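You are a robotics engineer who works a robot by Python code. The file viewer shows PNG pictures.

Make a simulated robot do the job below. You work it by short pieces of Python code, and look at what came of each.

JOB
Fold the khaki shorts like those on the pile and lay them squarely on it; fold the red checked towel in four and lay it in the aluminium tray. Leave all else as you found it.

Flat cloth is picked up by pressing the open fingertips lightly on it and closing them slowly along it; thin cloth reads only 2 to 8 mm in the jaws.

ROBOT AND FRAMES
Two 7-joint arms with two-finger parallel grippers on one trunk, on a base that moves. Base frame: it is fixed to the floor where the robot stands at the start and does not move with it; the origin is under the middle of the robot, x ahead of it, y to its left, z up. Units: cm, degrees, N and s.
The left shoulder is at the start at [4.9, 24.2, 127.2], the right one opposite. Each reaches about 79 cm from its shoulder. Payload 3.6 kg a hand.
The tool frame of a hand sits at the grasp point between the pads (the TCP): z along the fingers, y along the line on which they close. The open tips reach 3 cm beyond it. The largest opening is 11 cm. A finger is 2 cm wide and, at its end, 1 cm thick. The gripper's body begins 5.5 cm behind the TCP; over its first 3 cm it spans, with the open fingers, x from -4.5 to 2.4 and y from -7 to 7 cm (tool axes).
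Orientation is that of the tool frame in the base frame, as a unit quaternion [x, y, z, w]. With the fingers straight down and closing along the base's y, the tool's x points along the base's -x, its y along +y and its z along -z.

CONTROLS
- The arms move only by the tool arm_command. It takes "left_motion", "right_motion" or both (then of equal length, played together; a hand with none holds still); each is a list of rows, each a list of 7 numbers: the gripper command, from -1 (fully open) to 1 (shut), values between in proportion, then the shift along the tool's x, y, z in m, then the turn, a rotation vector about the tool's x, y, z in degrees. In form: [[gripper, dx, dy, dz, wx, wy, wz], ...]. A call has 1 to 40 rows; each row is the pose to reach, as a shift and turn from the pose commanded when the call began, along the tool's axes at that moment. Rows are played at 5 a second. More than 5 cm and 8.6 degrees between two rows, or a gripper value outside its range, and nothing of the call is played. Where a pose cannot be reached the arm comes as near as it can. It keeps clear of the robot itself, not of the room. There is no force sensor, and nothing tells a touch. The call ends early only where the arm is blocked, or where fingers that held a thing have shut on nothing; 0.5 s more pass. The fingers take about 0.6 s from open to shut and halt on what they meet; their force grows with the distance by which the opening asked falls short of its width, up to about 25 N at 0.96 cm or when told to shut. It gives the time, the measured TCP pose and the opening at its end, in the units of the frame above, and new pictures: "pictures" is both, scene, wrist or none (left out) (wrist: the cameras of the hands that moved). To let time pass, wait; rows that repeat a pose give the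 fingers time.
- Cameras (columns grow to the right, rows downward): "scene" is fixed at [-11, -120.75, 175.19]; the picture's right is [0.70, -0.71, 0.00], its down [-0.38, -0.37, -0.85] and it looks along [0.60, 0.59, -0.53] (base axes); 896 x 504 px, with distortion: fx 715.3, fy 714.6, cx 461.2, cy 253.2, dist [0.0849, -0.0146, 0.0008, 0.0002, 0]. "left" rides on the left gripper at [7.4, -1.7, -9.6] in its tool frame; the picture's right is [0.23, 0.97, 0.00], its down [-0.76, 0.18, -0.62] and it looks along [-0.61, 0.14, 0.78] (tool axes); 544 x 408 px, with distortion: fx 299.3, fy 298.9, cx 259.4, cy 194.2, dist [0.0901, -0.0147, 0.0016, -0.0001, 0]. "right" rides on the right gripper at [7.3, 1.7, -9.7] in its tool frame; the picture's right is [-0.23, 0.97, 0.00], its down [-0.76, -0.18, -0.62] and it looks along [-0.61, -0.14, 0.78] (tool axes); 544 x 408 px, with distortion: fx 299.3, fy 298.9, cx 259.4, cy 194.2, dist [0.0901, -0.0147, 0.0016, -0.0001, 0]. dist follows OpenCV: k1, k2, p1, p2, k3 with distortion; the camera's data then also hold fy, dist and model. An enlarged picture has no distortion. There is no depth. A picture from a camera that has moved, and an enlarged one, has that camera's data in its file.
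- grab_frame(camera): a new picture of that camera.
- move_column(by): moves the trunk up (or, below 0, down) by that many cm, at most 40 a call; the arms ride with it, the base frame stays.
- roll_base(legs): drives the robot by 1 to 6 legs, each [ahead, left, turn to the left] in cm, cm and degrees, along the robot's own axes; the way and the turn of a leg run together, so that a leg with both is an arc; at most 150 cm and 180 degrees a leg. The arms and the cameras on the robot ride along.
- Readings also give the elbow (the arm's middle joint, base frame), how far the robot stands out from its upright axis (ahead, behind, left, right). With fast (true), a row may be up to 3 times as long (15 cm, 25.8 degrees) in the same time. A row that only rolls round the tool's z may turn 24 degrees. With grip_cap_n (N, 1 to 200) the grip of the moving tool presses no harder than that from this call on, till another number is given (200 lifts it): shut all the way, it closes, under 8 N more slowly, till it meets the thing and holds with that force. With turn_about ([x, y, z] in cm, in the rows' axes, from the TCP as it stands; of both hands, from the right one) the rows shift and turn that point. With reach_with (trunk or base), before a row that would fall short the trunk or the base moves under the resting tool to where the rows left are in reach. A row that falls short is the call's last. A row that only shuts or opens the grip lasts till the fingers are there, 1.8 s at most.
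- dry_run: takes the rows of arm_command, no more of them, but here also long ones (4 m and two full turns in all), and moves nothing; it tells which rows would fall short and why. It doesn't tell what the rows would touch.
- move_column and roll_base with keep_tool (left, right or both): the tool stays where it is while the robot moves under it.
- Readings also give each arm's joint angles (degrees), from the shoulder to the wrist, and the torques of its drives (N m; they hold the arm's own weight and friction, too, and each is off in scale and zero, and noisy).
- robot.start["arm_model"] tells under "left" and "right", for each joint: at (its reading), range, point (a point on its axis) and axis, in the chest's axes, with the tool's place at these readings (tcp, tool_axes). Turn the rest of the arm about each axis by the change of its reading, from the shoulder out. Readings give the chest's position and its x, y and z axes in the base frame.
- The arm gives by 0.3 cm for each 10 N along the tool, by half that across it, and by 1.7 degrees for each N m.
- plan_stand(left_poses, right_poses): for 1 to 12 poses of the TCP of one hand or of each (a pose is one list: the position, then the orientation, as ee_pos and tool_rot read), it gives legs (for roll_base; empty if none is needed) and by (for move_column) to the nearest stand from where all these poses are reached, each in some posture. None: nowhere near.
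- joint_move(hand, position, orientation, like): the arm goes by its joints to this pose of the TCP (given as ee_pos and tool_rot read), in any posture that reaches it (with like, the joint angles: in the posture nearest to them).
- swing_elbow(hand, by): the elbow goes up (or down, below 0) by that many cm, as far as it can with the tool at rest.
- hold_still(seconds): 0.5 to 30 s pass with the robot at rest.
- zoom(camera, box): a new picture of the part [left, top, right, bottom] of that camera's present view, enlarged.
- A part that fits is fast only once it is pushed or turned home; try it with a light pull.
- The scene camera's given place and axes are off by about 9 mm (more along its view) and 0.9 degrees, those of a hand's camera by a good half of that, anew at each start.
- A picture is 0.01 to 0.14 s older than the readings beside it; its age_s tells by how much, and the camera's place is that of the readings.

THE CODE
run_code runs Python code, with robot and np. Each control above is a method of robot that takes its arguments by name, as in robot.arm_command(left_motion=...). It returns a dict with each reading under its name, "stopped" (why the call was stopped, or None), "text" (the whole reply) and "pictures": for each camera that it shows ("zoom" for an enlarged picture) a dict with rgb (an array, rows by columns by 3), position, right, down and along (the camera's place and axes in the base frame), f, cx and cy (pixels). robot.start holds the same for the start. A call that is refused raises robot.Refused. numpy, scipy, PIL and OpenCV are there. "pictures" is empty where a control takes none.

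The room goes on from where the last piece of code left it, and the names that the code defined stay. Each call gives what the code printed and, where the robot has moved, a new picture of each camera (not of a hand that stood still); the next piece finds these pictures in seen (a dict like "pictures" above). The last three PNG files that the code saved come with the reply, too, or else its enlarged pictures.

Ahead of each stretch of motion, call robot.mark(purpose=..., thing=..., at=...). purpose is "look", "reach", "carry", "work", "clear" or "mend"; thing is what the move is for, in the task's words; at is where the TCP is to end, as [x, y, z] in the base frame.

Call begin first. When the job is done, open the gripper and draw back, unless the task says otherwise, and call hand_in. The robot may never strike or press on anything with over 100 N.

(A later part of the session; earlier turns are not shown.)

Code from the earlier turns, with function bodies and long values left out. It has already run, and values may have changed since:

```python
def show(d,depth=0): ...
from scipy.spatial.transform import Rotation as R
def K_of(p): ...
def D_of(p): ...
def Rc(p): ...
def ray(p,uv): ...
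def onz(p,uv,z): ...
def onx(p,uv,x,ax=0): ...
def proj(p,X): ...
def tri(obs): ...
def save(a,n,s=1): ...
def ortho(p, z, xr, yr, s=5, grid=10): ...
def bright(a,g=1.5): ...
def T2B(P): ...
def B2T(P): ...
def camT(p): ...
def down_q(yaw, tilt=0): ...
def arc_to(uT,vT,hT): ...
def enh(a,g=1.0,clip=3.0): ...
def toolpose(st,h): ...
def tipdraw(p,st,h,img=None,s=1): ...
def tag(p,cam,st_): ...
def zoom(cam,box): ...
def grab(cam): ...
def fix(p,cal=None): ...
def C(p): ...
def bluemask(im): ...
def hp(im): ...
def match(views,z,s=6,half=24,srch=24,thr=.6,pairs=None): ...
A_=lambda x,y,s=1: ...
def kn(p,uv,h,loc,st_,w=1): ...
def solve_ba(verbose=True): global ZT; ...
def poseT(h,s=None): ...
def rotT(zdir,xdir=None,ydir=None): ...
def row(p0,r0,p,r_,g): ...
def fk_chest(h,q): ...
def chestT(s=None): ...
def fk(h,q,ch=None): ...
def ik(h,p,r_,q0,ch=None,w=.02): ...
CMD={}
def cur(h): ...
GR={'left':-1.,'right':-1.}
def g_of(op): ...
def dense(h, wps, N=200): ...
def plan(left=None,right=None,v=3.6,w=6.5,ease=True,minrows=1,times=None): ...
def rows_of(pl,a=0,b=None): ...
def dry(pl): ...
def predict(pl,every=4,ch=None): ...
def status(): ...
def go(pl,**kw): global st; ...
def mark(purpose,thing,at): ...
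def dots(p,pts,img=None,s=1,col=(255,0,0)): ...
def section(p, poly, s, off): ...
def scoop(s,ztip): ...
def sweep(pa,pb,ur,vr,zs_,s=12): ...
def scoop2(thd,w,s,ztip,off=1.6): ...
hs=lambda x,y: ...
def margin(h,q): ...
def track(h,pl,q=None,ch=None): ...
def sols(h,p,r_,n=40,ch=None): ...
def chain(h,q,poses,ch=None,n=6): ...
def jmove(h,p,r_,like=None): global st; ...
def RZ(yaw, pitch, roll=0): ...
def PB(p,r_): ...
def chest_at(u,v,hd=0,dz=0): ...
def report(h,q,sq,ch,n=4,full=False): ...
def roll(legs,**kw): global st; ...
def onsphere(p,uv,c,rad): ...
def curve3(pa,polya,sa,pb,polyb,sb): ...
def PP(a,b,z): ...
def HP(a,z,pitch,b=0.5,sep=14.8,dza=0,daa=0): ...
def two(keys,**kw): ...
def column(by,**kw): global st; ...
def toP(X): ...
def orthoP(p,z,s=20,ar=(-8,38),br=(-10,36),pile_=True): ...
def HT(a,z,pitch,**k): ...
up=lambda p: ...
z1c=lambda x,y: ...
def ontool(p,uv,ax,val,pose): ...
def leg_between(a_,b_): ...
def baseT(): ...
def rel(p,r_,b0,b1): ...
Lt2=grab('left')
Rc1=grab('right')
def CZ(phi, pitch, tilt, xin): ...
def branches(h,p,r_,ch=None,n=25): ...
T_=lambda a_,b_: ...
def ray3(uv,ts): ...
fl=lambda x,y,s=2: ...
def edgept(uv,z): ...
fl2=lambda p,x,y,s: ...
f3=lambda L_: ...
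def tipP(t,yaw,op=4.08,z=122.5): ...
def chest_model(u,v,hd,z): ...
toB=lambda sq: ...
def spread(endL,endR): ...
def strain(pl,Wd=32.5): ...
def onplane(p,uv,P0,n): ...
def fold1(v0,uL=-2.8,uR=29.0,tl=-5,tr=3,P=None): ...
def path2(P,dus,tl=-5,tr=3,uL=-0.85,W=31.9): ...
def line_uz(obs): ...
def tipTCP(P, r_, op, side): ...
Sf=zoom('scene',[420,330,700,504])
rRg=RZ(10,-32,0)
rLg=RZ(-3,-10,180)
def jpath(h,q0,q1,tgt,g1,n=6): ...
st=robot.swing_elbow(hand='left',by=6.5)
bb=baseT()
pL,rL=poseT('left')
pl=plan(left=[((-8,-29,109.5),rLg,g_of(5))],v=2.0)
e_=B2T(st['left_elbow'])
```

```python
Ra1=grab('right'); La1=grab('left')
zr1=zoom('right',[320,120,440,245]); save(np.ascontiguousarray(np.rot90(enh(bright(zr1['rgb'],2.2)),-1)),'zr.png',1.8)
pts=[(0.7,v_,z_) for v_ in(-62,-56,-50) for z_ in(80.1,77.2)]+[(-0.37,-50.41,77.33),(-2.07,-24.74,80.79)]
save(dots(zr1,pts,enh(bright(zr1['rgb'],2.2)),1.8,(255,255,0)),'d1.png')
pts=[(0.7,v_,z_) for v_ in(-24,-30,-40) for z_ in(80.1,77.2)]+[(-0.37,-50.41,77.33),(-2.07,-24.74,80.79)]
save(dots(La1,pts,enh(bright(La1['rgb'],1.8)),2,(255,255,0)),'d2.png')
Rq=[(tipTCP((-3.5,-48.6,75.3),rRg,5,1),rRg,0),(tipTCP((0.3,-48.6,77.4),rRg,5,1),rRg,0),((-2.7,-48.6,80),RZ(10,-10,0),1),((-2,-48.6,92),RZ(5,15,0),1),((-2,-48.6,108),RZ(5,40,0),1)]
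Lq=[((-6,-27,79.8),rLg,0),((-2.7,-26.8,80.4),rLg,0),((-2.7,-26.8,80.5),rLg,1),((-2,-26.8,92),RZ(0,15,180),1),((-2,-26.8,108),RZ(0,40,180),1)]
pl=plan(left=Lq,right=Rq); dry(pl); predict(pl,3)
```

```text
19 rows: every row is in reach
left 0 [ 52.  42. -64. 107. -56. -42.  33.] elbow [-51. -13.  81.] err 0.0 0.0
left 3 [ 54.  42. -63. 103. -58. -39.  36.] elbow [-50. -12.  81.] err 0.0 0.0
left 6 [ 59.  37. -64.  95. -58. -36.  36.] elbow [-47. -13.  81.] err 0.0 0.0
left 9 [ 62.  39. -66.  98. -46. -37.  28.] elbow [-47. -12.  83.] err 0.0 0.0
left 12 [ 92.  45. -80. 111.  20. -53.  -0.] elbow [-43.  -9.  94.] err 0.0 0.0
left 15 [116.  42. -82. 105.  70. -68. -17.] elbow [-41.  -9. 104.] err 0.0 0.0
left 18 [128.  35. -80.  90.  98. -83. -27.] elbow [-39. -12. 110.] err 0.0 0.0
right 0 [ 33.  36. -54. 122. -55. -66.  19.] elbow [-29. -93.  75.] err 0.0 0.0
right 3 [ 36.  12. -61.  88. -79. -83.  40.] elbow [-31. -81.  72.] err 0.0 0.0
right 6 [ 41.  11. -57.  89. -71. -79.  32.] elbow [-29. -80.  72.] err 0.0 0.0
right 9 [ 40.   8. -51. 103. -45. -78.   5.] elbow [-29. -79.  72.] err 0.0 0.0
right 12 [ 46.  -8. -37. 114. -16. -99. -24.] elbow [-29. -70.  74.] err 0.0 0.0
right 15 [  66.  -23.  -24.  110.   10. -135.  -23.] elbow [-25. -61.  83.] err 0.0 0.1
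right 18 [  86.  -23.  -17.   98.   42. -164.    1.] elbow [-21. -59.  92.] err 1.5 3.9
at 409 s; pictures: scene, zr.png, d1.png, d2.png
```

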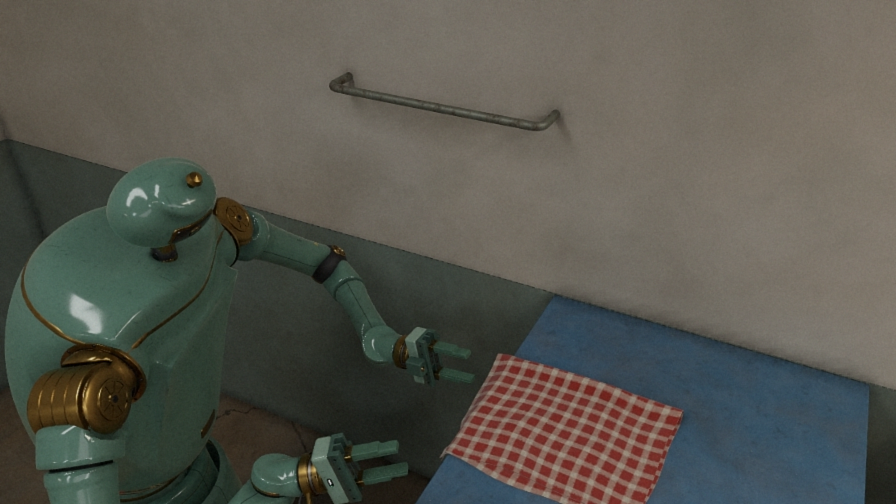

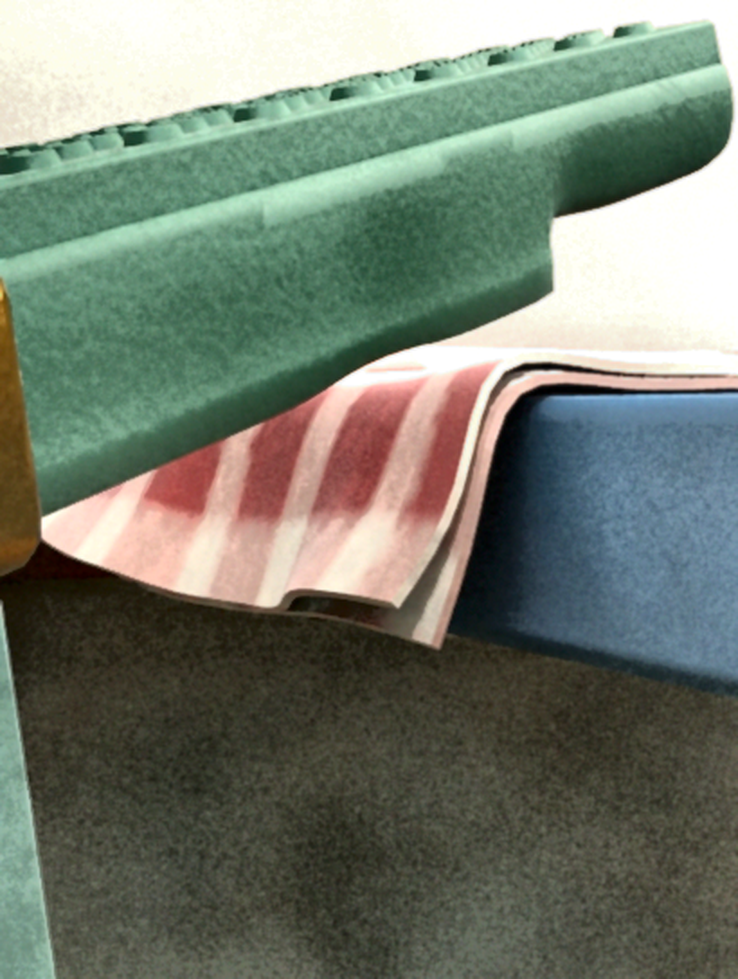

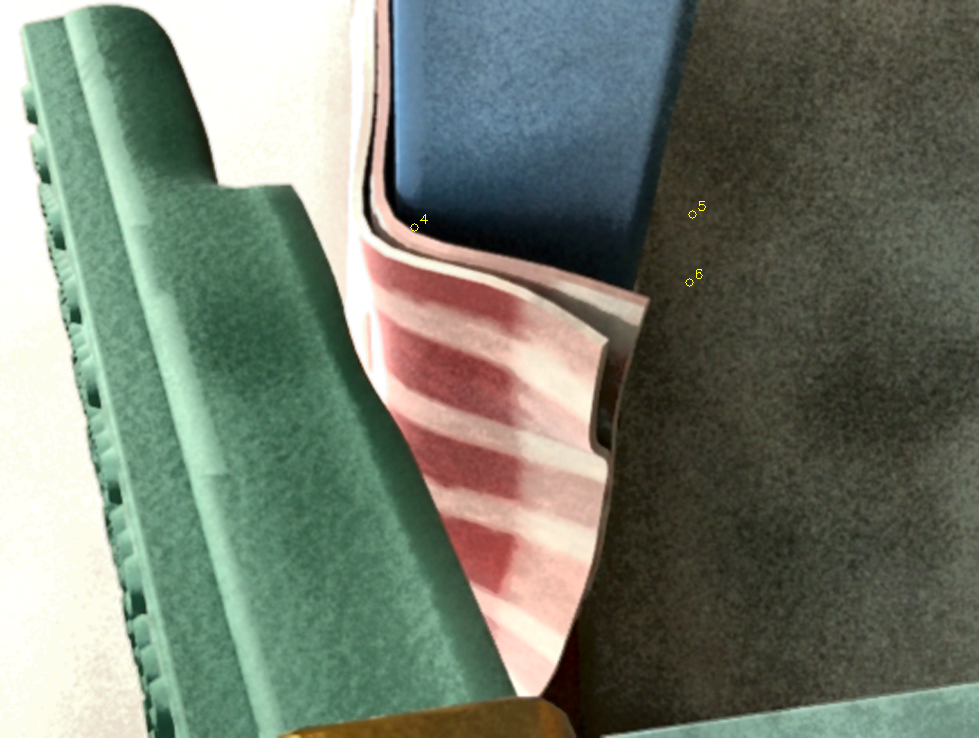

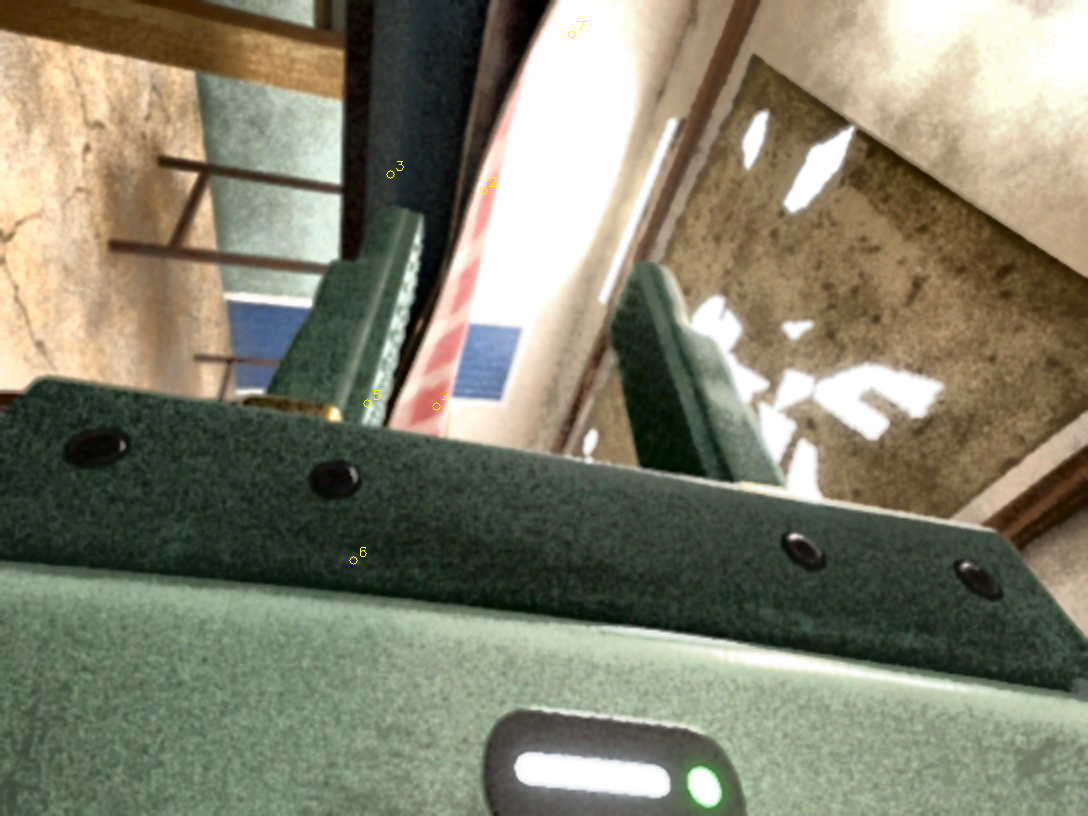

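```python
rRg=RZ(8,-33,0)
pR1=tipTCP((-2.3,-48.6,76.2),rRg,5,1); pL1=np.array([-3.7,-26.7,80.0])
mark('reach','side edge of the red checked towel',pR1)
pl=plan(right=[((-7.5,-53,78.5),RZ(15,-27,0),g_of(4.7)),(pR1,rRg,g_of(5))],left=[((-6.5,-27.2,79.7),rLg,g_of(5)),(pL1,rLg,g_of(5))],v=2.0,w=4)
if dry(pl): go(pl)
status()
zr2=zoom('right',[190,40,400,220]); save(np.ascontiguousarray(np.rot90(enh(bright(zr2['rgb'],2.2)),-1)),'zr.png',1.8)
zl2=zoom('left',[150,20,370,210]); save(np.ascontiguousarray(np.rot90(enh(bright(zl2['rgb'],2.2)),1)),'zl.png',1.8)
```

```text
9 rows: every row is in reach
left p [ -3.69 -26.67  79.94] z [ 0.98 -0.05  0.17] x [ 0.05  1.   -0.  ] open 5.04 elbow [-48. -13.  81.] q [ 57.  38. -63.  97. -60. -36.  37.] dev [ 0.01  0.03 -0.06]
right p [ -6.18 -49.14  76.57] z [0.83 0.12 0.55] x [ 0.14 -0.99 -0.  ] open 5.02 elbow [-31. -79.  71.] q [ 37.   7. -57.  81. -84. -86.  43.] dev [-0.04 -0.   -0.09]
base [-63.05 -62.8 ] hd 20.0 chest [-51.52 -58.69 101.53] bow 19.9 [-12.9, 63.4] [72.0, 30.0, 49.0, 33.0] t 410.8
at 411 s; pictures: scene, right, left, zr.png, zl.png
```

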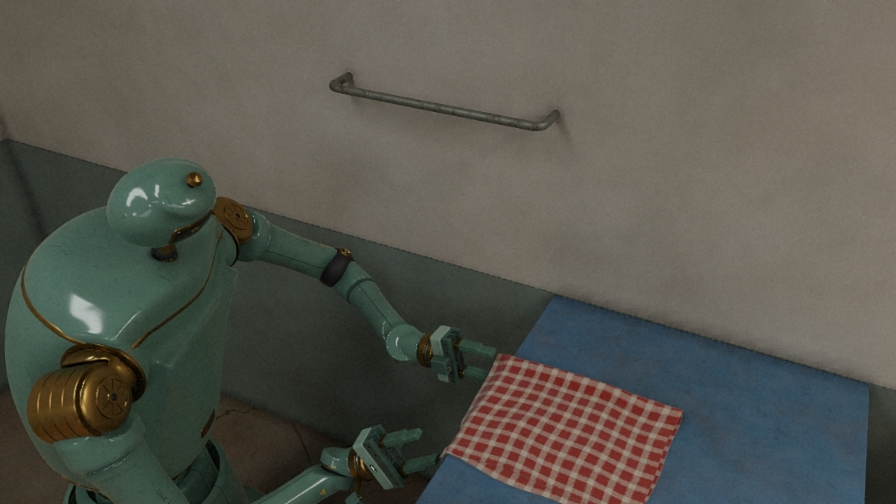

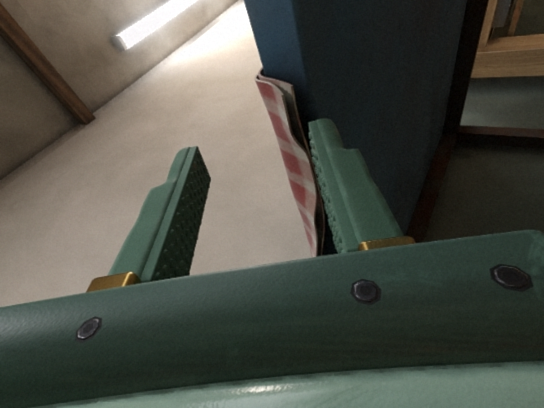

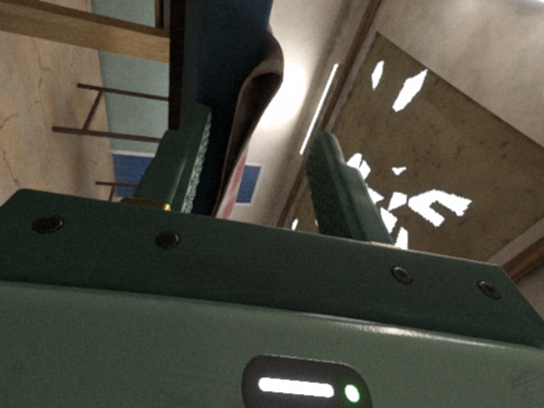

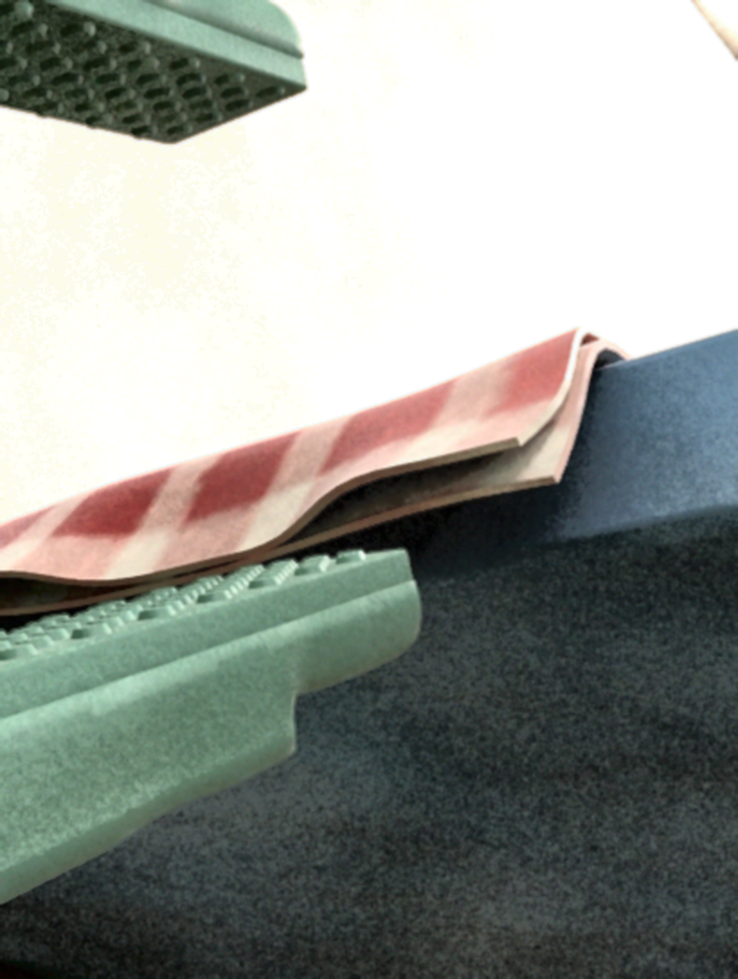

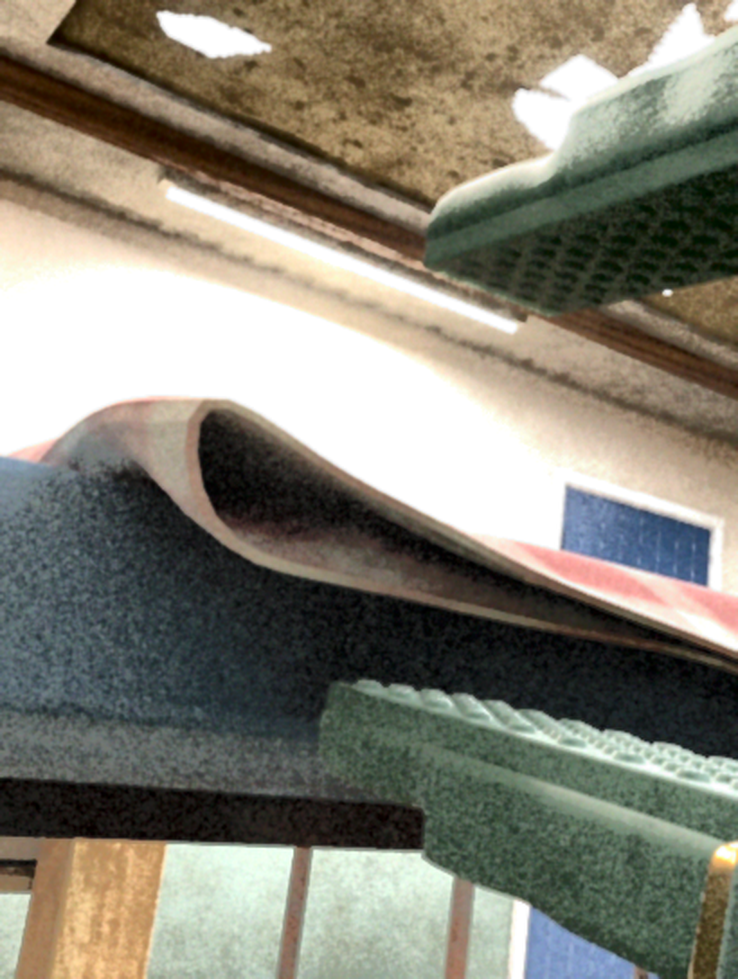

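```python
cw=lambda p,x,y,s=1.8:((y+.5)/s-.5,p['rgb'].shape[0]-1-((x+.5)/s-.5))
ccw=lambda p,x,y,s=1.8:(p['rgb'].shape[1]-1-((y+.5)/s-.5),(x+.5)/s-.5)
print('low corner',tri([(C(zr1),cw(zr1,439,648)),(C(zr2),cw(zr2,557,483))]))
print('top corner',tri([(C(zr1),cw(zr1,398,607)),(C(zr2),cw(zr2,519,445))]))
print('table top',line_uz([(zr1,cw(zr1,650,398)),(zr2,cw(zr2,680,345))]),'bottom',line_uz([(zr1,cw(zr1,650,680)),(zr2,cw(zr2,680,515))]))
for xy1,xy2 in [((340,610),(480,492)),((300,612),(400,516))]: print('edge',line_uz([(zr1,cw(zr1,*xy1)),(zr2,cw(zr2,*xy2))]))
pR,rR=poseT('right'); print('pad tip near corner',ontool(zr2,[cw(zr2,405,549)],0,1.0,(pR,rR)), pR+rR.apply([0,2.5,3]))
pL,rL=poseT('left'); print('left pad tip',ontool(zl2,[ccw(zl2,333,682)],0,1.0,(pL,rL)))
print('loop top',tri([(C(zl2),ccw(zl2,215,402)),(C(Sf),proj(C(Sf),[(-2.25,-24.45,80.8)])[0])]))
for xy in [(215,402),(192,450),(255,563),(400,595),(550,628),(350,480),(500,555)]:
    print(xy,[onx(C(zl2),[ccw(zl2,*xy)],u_)[0].round(1) for u_ in(-2.3,-1.8)])
print('table L',line_uz([(zl2,ccw(zl2,20,458)),(Sf,proj(C(Sf),[(0.7,-15,80.1)])[0])]), onx(C(zl2),[ccw(zl2,100,705),ccw(zl2,20,458)],0.7))
```

```text
low corner (array([ -0.39, -50.31,  77.65]), [0.11579639802611211, 0.11579639802612877])
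top corner (array([ -0.73, -50.04,  78.05]), [0.11188222972053352, 0.11188222972052829])
table top [ 1.29 80.24] bottom [ 0.86 77.54]
edge [-0.12 77.85]
edge [-0.18 77.75]
pad tip near corner [[1.   2.62 3.23]] [ -2.34 -48.59  76.11]
left pad tip [[ 1.   -2.42  2.41]]
loop top (array([ -2.66, -23.39,  80.01]), [0.15686791752450815, 0.15686791752450666])
(215, 402) [array([ -2.3, -23.4,  80.2]), array([ -1.8, -23.6,  80.4])]
(192, 450) [array([ -2.3, -23.3,  79.7]), array([ -1.8, -23.5,  79.9])]
(255, 563) [array([ -2.3, -24.1,  78.8]), array([ -1.8, -24.3,  78.9])]
(400, 595) [array([ -2.3, -25.7,  78.8]), array([ -1.8, -26. ,  78.9])]
(550, 628) [array([ -2.3, -27.7,  78.8]), array([ -1.8, -28.1,  78.9])]
(350, 480) [array([ -2.3, -24.9,  79.9]), array([ -1.8, -25.2,  80. ])]
(500, 555) [array([ -2.3, -26.9,  79.5]), array([ -1.8, -27.2,  79.6])]
table L [ 0.67 80.02] [[  0.7  -23.91  77.53]
 [  0.7  -22.58  80.02]]
at 411 s; pictures: none, as the robot has not moved
```

```python
gR=GR['right']; gL=GR['left']
def sc(u,z,be): 
    r_=RZ(6,-be,0); return (tipTCP((u,-48.6,z),r_,5.02,1),r_,gR)
Rw=[sc(0.45,77.0,34),sc(0.45,78.1,34),sc(0.0,78.55,33),sc(-0.3,79.15,30),sc(0.25,79.95,22)]
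pL0=cur('left')[0]; pLf=np.array([-2.9,-25.8,80.3])
Lw=[(pL0+(pLf-pL0)*t,RZ(-3,-10+7*t,180),gL) for t in (.2,.4,.6,.8,1)]
mark('reach','side edge of the red checked towel',Rw[-1][0])
pl=plan(left=Lw,right=Rw,v=1.2,w=3.5,times=[3,2,1.6,1.6,2.4])
if dry(pl): go(pl)
status()
zr3=zoom('right',[190,40,400,220]); save(np.ascontiguousarray(np.rot90(enh(bright(zr3['rgb'],2.2)),-1)),'zr.png',1.8)
zl3=zoom('left',[150,20,370,210]); save(np.ascontiguousarray(np.rot90(enh(bright(zl3['rgb'],2.2)),1)),'zl.png',1.8)
z2=zoom('scene',[400,330,540,480]); save(bright(z2['rgb'],1.8),'z2.png',1.3)
```

```text
13 rows: every row is in reach
left p [ -2.92 -25.72  80.16] z [ 1.   -0.05  0.06] x [ 0.05  1.   -0.  ] open 5.04 elbow [-48. -12.  83.] q [ 62.  41. -66.  99. -41. -34.  24.] dev [-0.02  0.08 -0.14]
right p [ -3.51 -49.    81.07] z [0.92 0.1  0.38] x [ 0.11 -0.99  0.01] open 5.02 elbow [-30. -78.  72.] q [ 38.   7. -52.  94. -70. -77.  20.] dev [-0.06 -0.01 -0.08]
base [-63.05 -62.8 ] hd 20.0 chest [-51.51 -58.69 101.52] bow 19.9 [-12.9, 63.4] [73.0, 30.0, 50.0, 32.0] t 413.7
at 414 s; pictures: scene, right, left, zr.png, zl.png, z2.png
```

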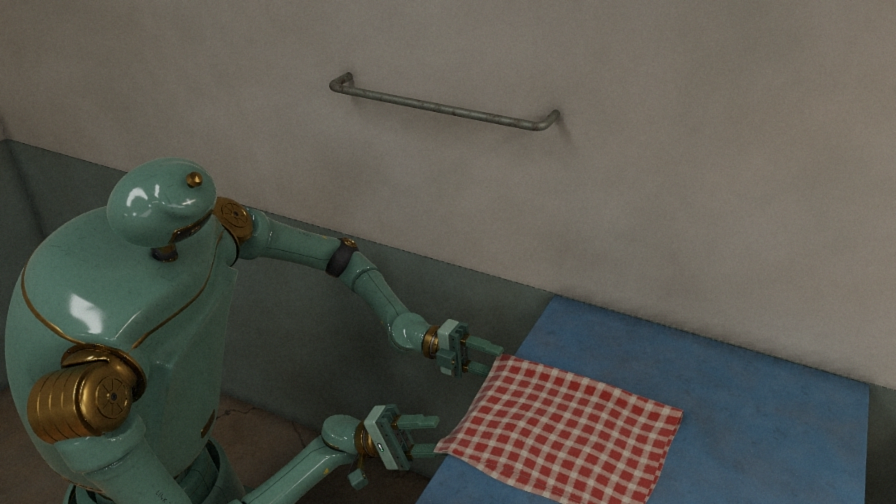

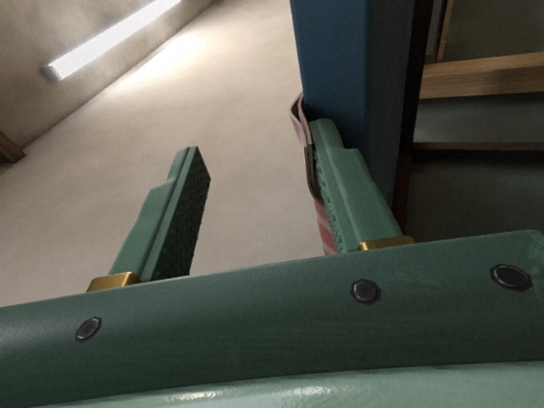

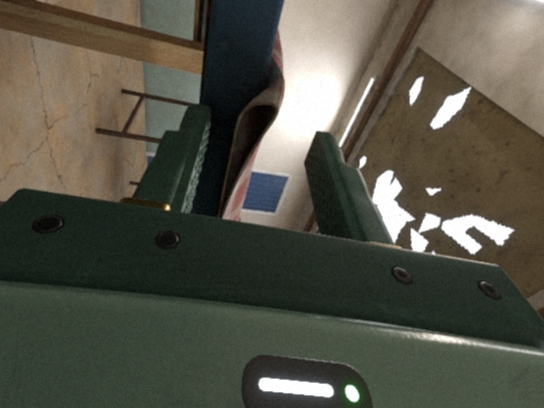

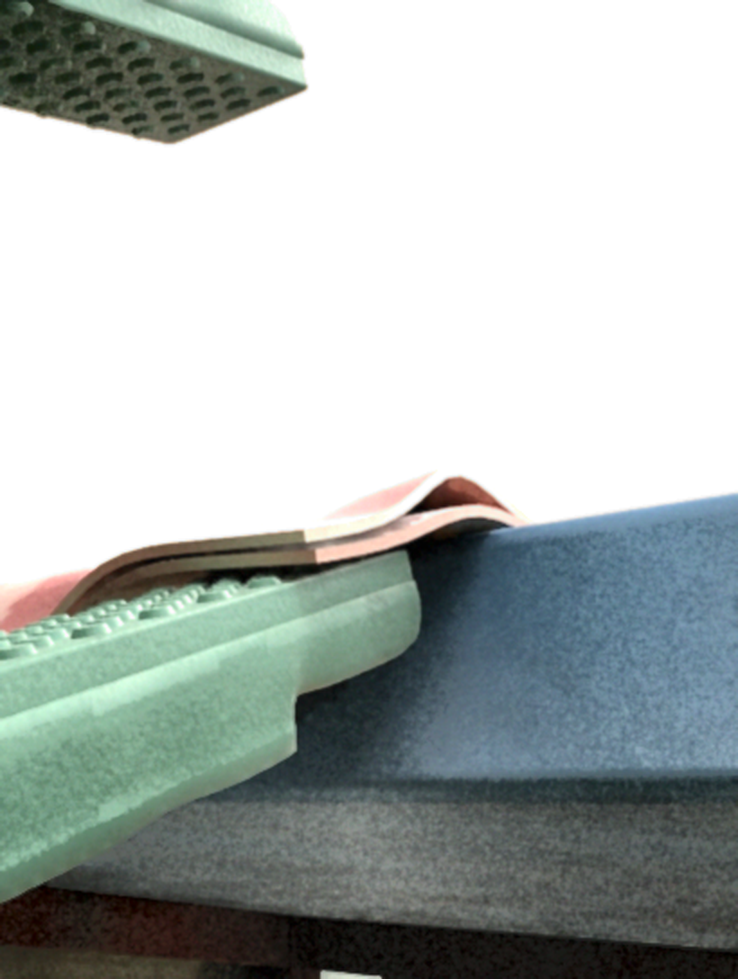

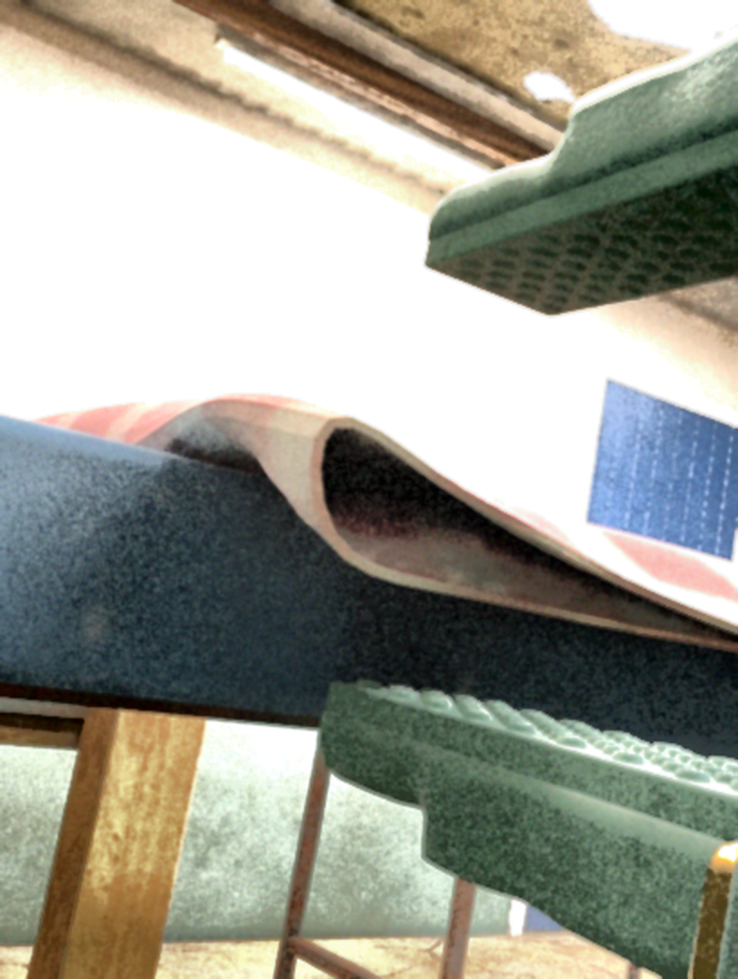

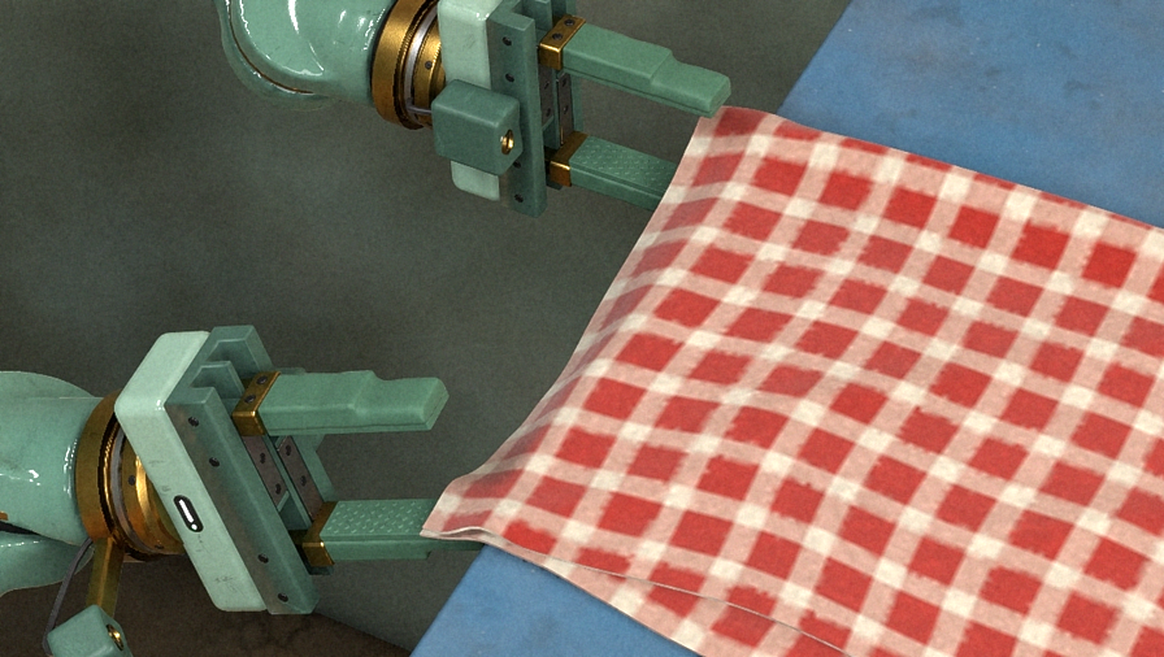

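```python
pL0,rL0=cur('left')
ops=[3.6,2.2,0.9,0]; lag=[4.4,3.0,1.6,0.4]
Rp_=[];Rr_=[]
for o,l_,z_,be in zip(ops,lag,(80.0,80.05,80.1,80.2),(21,19,17,16)):
    r_=RZ(6,-be,0); Rp_.append(tipTCP((0.3,-48.65,z_),r_,l_,1)); Rr_.append(r_)
gs=np.array([g_of(o) for o in ops])
pl={'right':(np.array(Rp_),R.concatenate(Rr_),gs),'left':(np.array([pL0+[.05*i,0,0] for i in range(1,5)]),R.concatenate([rL0]*4),gs)}
mark('reach','side edge of the red checked towel',Rp_[-1])
go(pl); status()
zr3=zoom('right',[170,60,350,200]); save(np.ascontiguousarray(np.rot90(enh(bright(zr3['rgb'],2.2)),-1)),'zr.png',1.5)
zl3=zoom('left',[170,50,350,190]); save(np.ascontiguousarray(np.rot90(enh(bright(zl3['rgb'],2.2)),1)),'zl.png',1.5)
z2=zoom('scene',[400,330,540,480]); save(bright(z2['rgb'],1.8),'z2.png',1.3)
```

```text
left p [ -2.67 -25.73  80.19] z [ 1.   -0.05  0.06] x [ 0.05  1.   -0.  ] open 0.29 elbow [-47. -12.  83.] q [ 63.  41. -66.  98. -41. -34.  24.] dev [ 0.03  0.07 -0.11]
right p [ -2.6  -48.99  79.51] z [0.96 0.1  0.28] x [ 0.11 -0.99  0.  ] open 0.26 elbow [-30. -78.  72.] q [ 38.   6. -51.  95. -64. -76.  17.] dev [ 0.03 -0.03 -0.06]
base [-63.05 -62.8 ] hd 20.0 chest [-51.52 -58.7  101.56] bow 19.9 [-12.9, 63.4] [73.0, 30.0, 50.0, 32.0] t 415.0
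at 415 s; pictures: scene, right, left, zr.png, zl.png, z2.png
```

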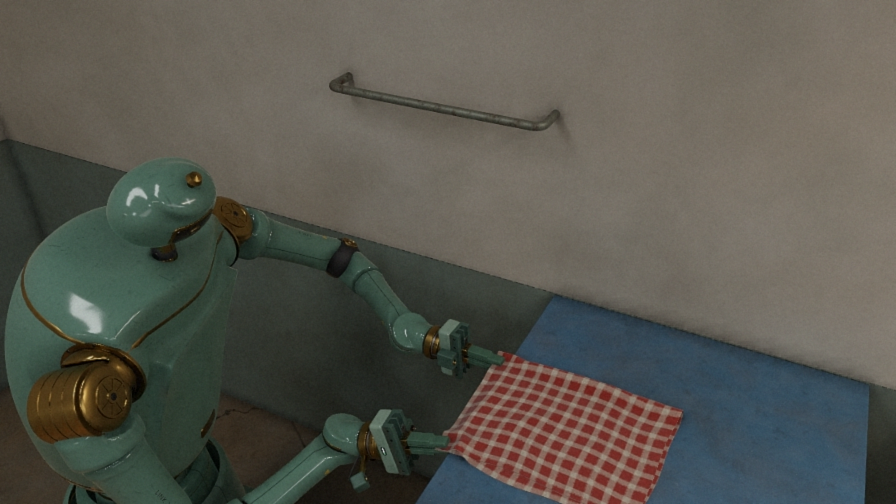

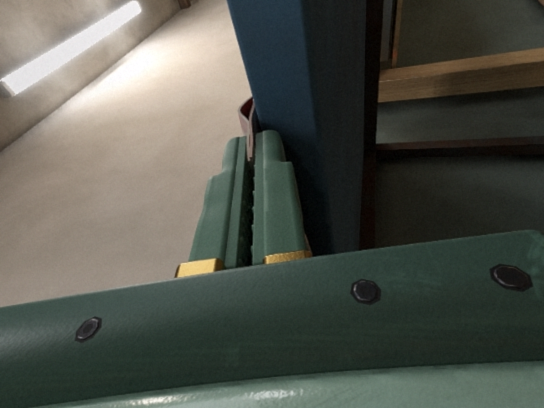

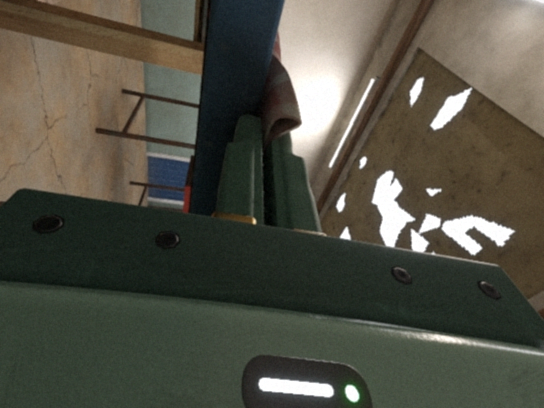

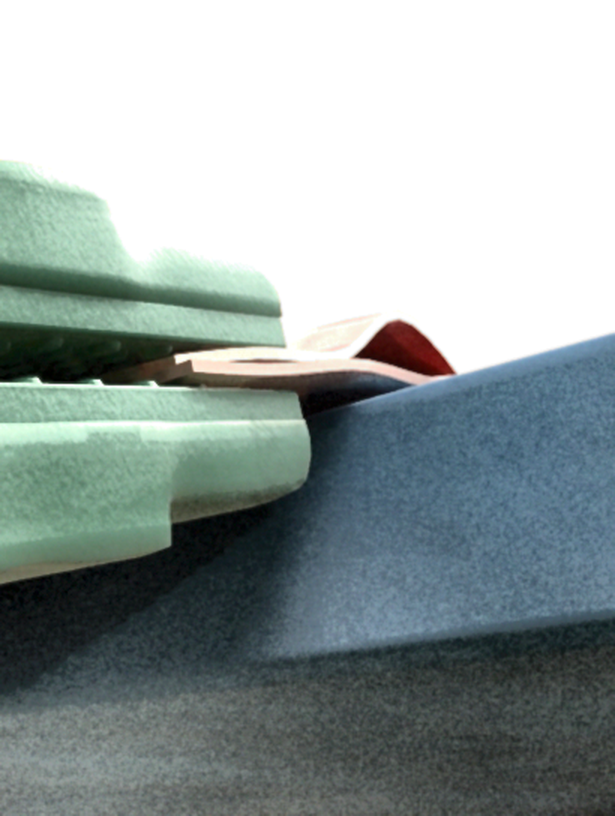

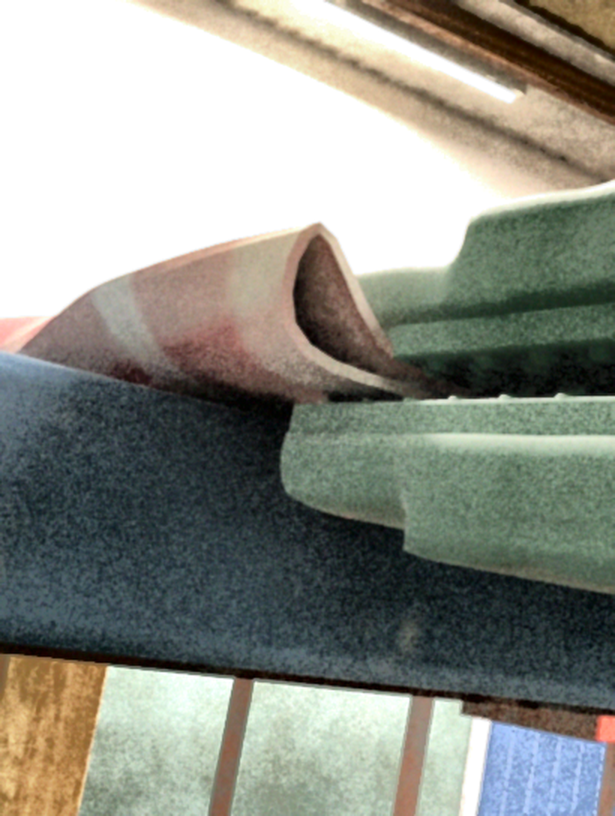

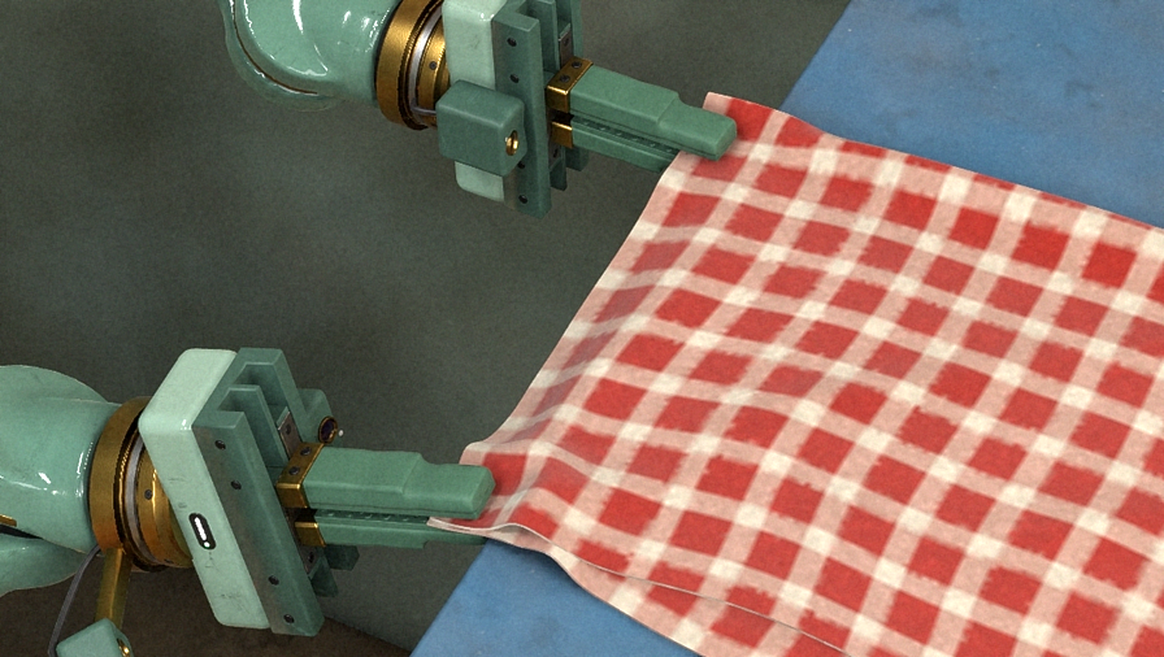

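```python
for z in (83.0,84.0):
    save(np.hstack([ortho(C(Lt2),z,(30,65),(-92,-47),14,5),ortho(C(Rc1),z,(30,65),(-92,-47),14,5)]),'o%d.png'%z)
save(np.hstack([ortho(C(Lt2),80.4,(30,65),(-92,-47),14,5),ortho(C(Rc1),80.4,(30,65),(-92,-47),14,5)]),'o80.png')
```

```text
at 415 s; pictures: o83.png, o84.png, o80.png
```

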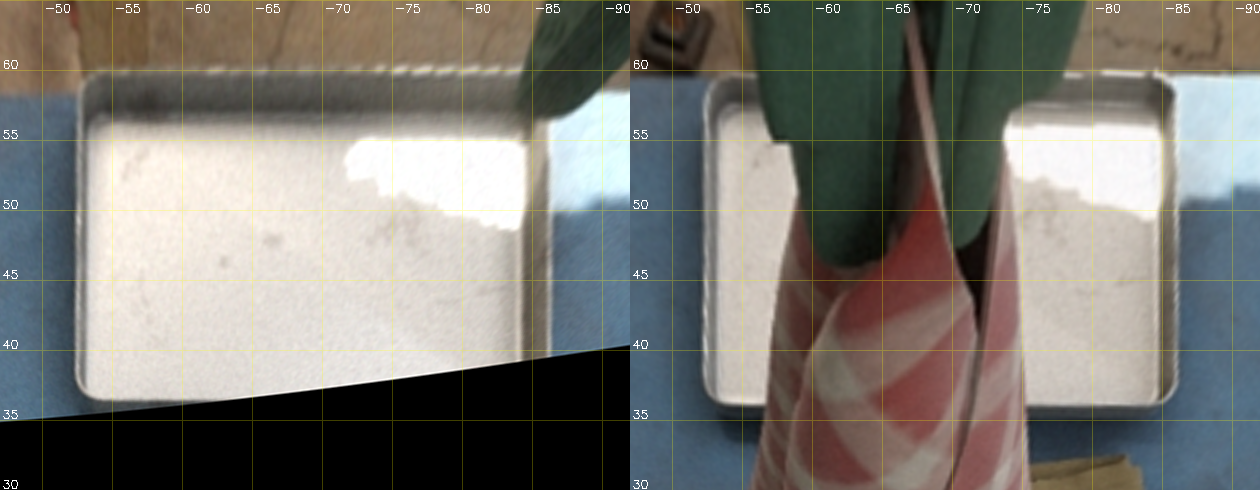

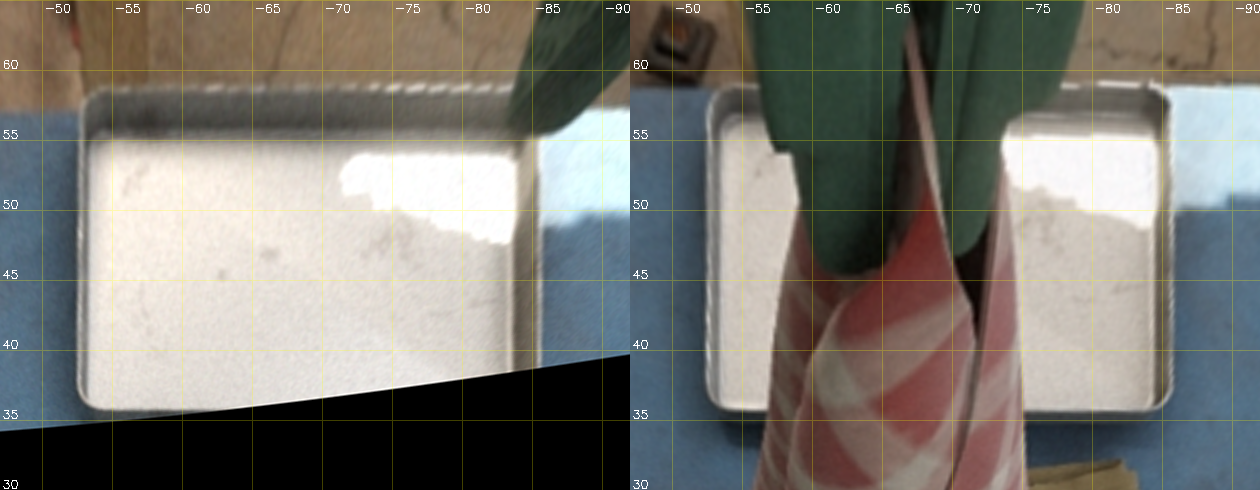

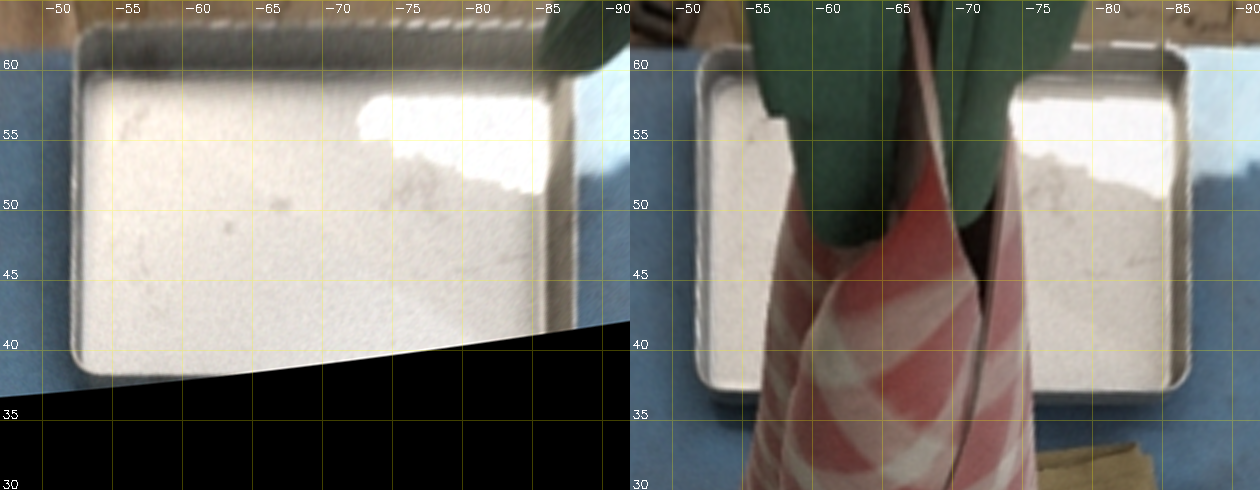

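```python
def chest_model(u,v,hd,z):
    bow=np.interp(z,[101.5,114.5,127.4,131.44],[19.9,10.8,4.65,3.3]); off=np.interp(z,[101.5,114.5,127.4,131.44],[12.2,6.9,3.2,2.1])
    Rm=R.from_euler('z',hd,degrees=True)*R.from_euler('y',bow,degrees=True)
    return np.array([u+off*np.cos(np.radians(hd)),v+off*np.sin(np.radians(hd)),z]),Rm.as_matrix()
def worst(q,ch):
    pts=fk('left',q,ch)[2]; S_,E_,Wr=pts[1],pts[3],pts[5]; ax=(Wr-S_)/np.linalg.norm(Wr-S_)
    c=np.array([S_+R.from_rotvec(ax*a_).apply(E_-S_) for a_ in np.radians(np.arange(0,360,5))])
    return c[:,1].max().round(1),(np.hypot(c[:,1]+6.7,c[:,2]-121.8)-5.6).min().round(1)
def pair(c,phi,p,W=23.4,tl=3,tr=4):
    e=np.array([-np.sin(np.radians(phi)),np.cos(np.radians(phi)),0])*W/2
    return (np.array(c)+e,CZ(phi,p,tl,-1),1),(np.array(c)-e,CZ(phi,p,-tr,1),1)
prs=[pair((-3,-37.4,84.5),0,-3),pair((-1,-39,94),5,12),pair((1.5,-42,103),12,24),pair((3,-45,110),20,32)]
Lw=[a_ for a_,b_ in prs]; Rw=[b_ for a_,b_ in prs]
pl=plan(left=Lw,right=Rw,v=2.8,w=5); dry(pl); predict(pl,4)
Q,E=track('left',pl); print([worst(q,None) for q in Q[::3]])
bb=baseT(); q=Q[-1]
for dz in (0,4,8,12,15):
    ch=chest_model(*bb,101.5+dz); q,e,ea=ik('left',Lw[-1][0]+[0,0,dz],Lw[-1][1],q,ch,w=.01); print(dz,worst(q,ch),round(e,1),q.round())
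QR,E=track('right',pl)
def traypath(Pt,vc=-69.7):
    out=[pair((ut-3*np.cos(np.radians(p)),vc,zt+3*np.sin(np.radians(p))),0,p) for ut,zt,p in Pt]
    return [a_ for a_,b_ in out],[b_ for a_,b_ in out]
Pt=[(37,118.4,40),(41,112.4,40),(47.7,109.9,36),(54,103.9,32),(57.3,96,32),(51.5,91.6,48),(46,87.2,58),(41.6,82.1,64)]
Lt_,Rt_=traypath(Pt)
for b in [(-26,-68,0),(-25,-68,0)]:
    ch=chest_model(*b,116.5); print(b,rel(Lw[-1][0],Lw[-1][1],bb,b)[0],rel(Rw[-1][0],Rw[-1][1],bb,b)[0])
    for h,sq,q0 in(('left',Lt_,q),('right',Rt_,QR[-1])):
        q1,e,ea=ik(h,sq[0][0],sq[0][1],q0,ch,w=.005); Q_,E=report(h,q1,[s[:2] for s in sq],ch); print(Q_[:,3].min())
```

```text
15 rows: every row is in reach
left 0 [ 63.  41. -66.  99. -39. -35.  23.] elbow [-47. -12.  83.] err 0.0 0.0
left 4 [ 79.  46. -73. 109.  -6. -45.   8.] elbow [-46.  -9.  89.] err 0.0 0.0
left 8 [102.  39. -76. 111.  45. -73.  -2.] elbow [-40. -10.  98.] err 0.0 0.0
left 12 [120.  25. -74.  98.  77. -99.   6.] elbow [-35. -16. 107.] err 0.0 0.0
left 14 [ 125.   20.  -74.   92.   85. -105.    9.] elbow [-34. -18. 109.] err 0.0 0.0
right 0 [ 37.   6. -50.  97. -61. -76.  14.] elbow [-31. -78.  72.] err 0.0 0.0
right 4 [ 40.  -2. -41. 114. -31. -85. -19.] elbow [-31. -74.  72.] err 0.0 0.0
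right 8 [  56.  -15.  -20.  118.    3. -106.  -43.] elbow [-26. -66.  78.] err 0.0 0.0
right 12 [  82.  -23.    5.  106.   25. -131.  -52.] elbow [-20. -60.  90.] err 0.0 0.0
right 14 [  90.  -23.   12.  101.   30. -137.  -52.] elbow [-19. -60.  94.] err 0.0 0.0
[(np.float64(-9.4), np.float64(13.9)), (np.float64(-8.3), np.float64(10.1)), (np.float64(-8.4), np.float64(4.9)), (np.float64(-10.8), np.float64(4.0)), (np.float64(-15.4), np.float64(5.7))]
0 (np.float64(-17.6), np.float64(7.2)) 0.0 [ 125.   20.  -74.   92.   85. -105.    9.]
4 (np.float64(-18.6), np.float64(7.0)) 0.0 [ 122.   19.  -75.   88.   83. -102.    6.]
8 (np.float64(-19.7), np.float64(7.5)) 0.0 [119.  18. -75.  84.  81. -99.   2.]
12 (np.float64(-20.9), np.float64(8.7)) 0.0 [116.  16. -76.  79.  80. -95.  -1.]
15 (np.float64(-21.7), np.float64(9.8)) 0.0 [115.  16. -76.  76.  79. -93.  -3.]
(-26, -68, 0) [ 42.15 -62.16 110.  ] [ 42.15 -85.56 110.  ]
[ 116.   29.  -80.   99.   92. -102.   10.] E 0.0 mg 29 elb v -44..-31 z 107 end [ 83.  18. -89.  66.  77. -73. -14.] maxstep 7
38.726126952744394
[  73.  -23.    3.  102.   41. -150.  -35.] E 0.0 mg 0 elb v -91..-80 z 95 end [  51.   -4.  -13.   70.   35. -101.  -45.] maxstep 7
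43.946413736136506
(-25, -68, 0) [ 43.15 -62.16 110.  ] [ 43.15 -85.56 110.  ]
[ 117.   30.  -81.  102.   93. -103.   12.] E 0.0 mg 32 elb v -42..-31 z 108 end [ 84.  19. -90.  70.  77. -73. -11.] maxstep 6
45.551173809930255
[  72.  -23.    2.  104.   45. -154.  -31.] E 0.0 mg 0 elb v -92..-80 z 94 end [  49.   -2.  -16.   73.   38. -103.  -42.] maxstep 7
49.9701819450522
at 415 s; pictures: scene
```

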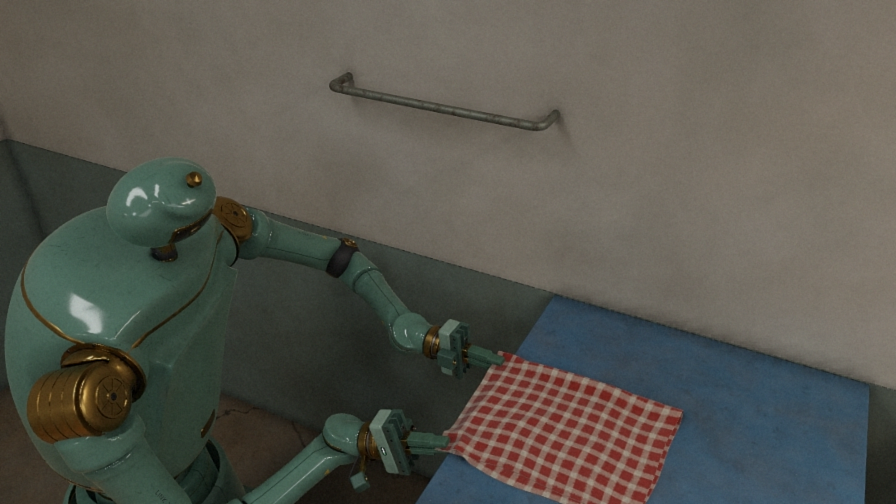

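```python
prs=[pair((-3,-37.8,84.5),0,-3),pair((-0.5,-40,94),5,12),pair((2,-42.5,103),12,24),pair((3,-44,110.5),20,33)]
Lw=[a_ for a_,b_ in prs]; Rw=[b_ for a_,b_ in prs]
mark('carry','red checked towel',Rw[-1][0]+[0,0,15])
pl=plan(left=Lw,right=Rw,v=2.8,w=5)
if dry(pl) and go(pl):
    status(); Sm=grab('scene'); save(bright(Sm['rgb'],1.5),'mid.png')
    if B2T(st['left_elbow'])[1]<-15.5: column(15)
status()
z2=zoom('scene',[400,120,700,480]); save(bright(z2['rgb'],1.7),'z2.png',1.5)
```

```text
15 rows: every row is in reach
left p [ -1.03 -32.9  110.4 ] z [ 0.81  0.24 -0.54] x [-0.3   0.95 -0.03] open 0.29 elbow [-34. -17. 109.] q [ 124.   21.  -72.   91.   85. -107.    7.] dev [-0.03  0.11 -0.1 ]
right p [  6.89 -54.96 110.42] z [ 0.77  0.35 -0.54] x [ 0.39 -0.92 -0.04] open 0.26 elbow [-16. -64.  93.] q [  90.  -14.    1.   98.   46. -144.  -35.] dev [-0.11  0.04 -0.08]
base [-63.05 -62.8 ] hd 20.0 chest [-51.51 -58.7  101.56] bow 19.9 [-12.9, 63.4] [72.0, 30.0, 40.0, 31.0] t 418.5
stopped None
left p [ -0.95 -32.87 125.27] z [ 0.81  0.24 -0.54] x [-0.3   0.95 -0.03] open 0.29 elbow [-37. -23. 121.] q [ 106.   13.  -62.   75.   74. -101.   -8.] dev None
right p [  7.01 -54.89 125.22] z [ 0.76  0.35 -0.55] x [ 0.39 -0.92 -0.03] open 0.26 elbow [-20. -68. 110.] q [  83.   -9.   -1.   82.   38. -123.  -44.] dev None
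base [-63.03 -62.79] hd 20.0 chest [-57.32 -60.82 116.64] bow 9.6 [-27.9, 48.4] [72.0, 30.0, 37.0, 30.0] t 421.2
at 422 s; pictures: scene, right, left, mid.png, z2.png
```

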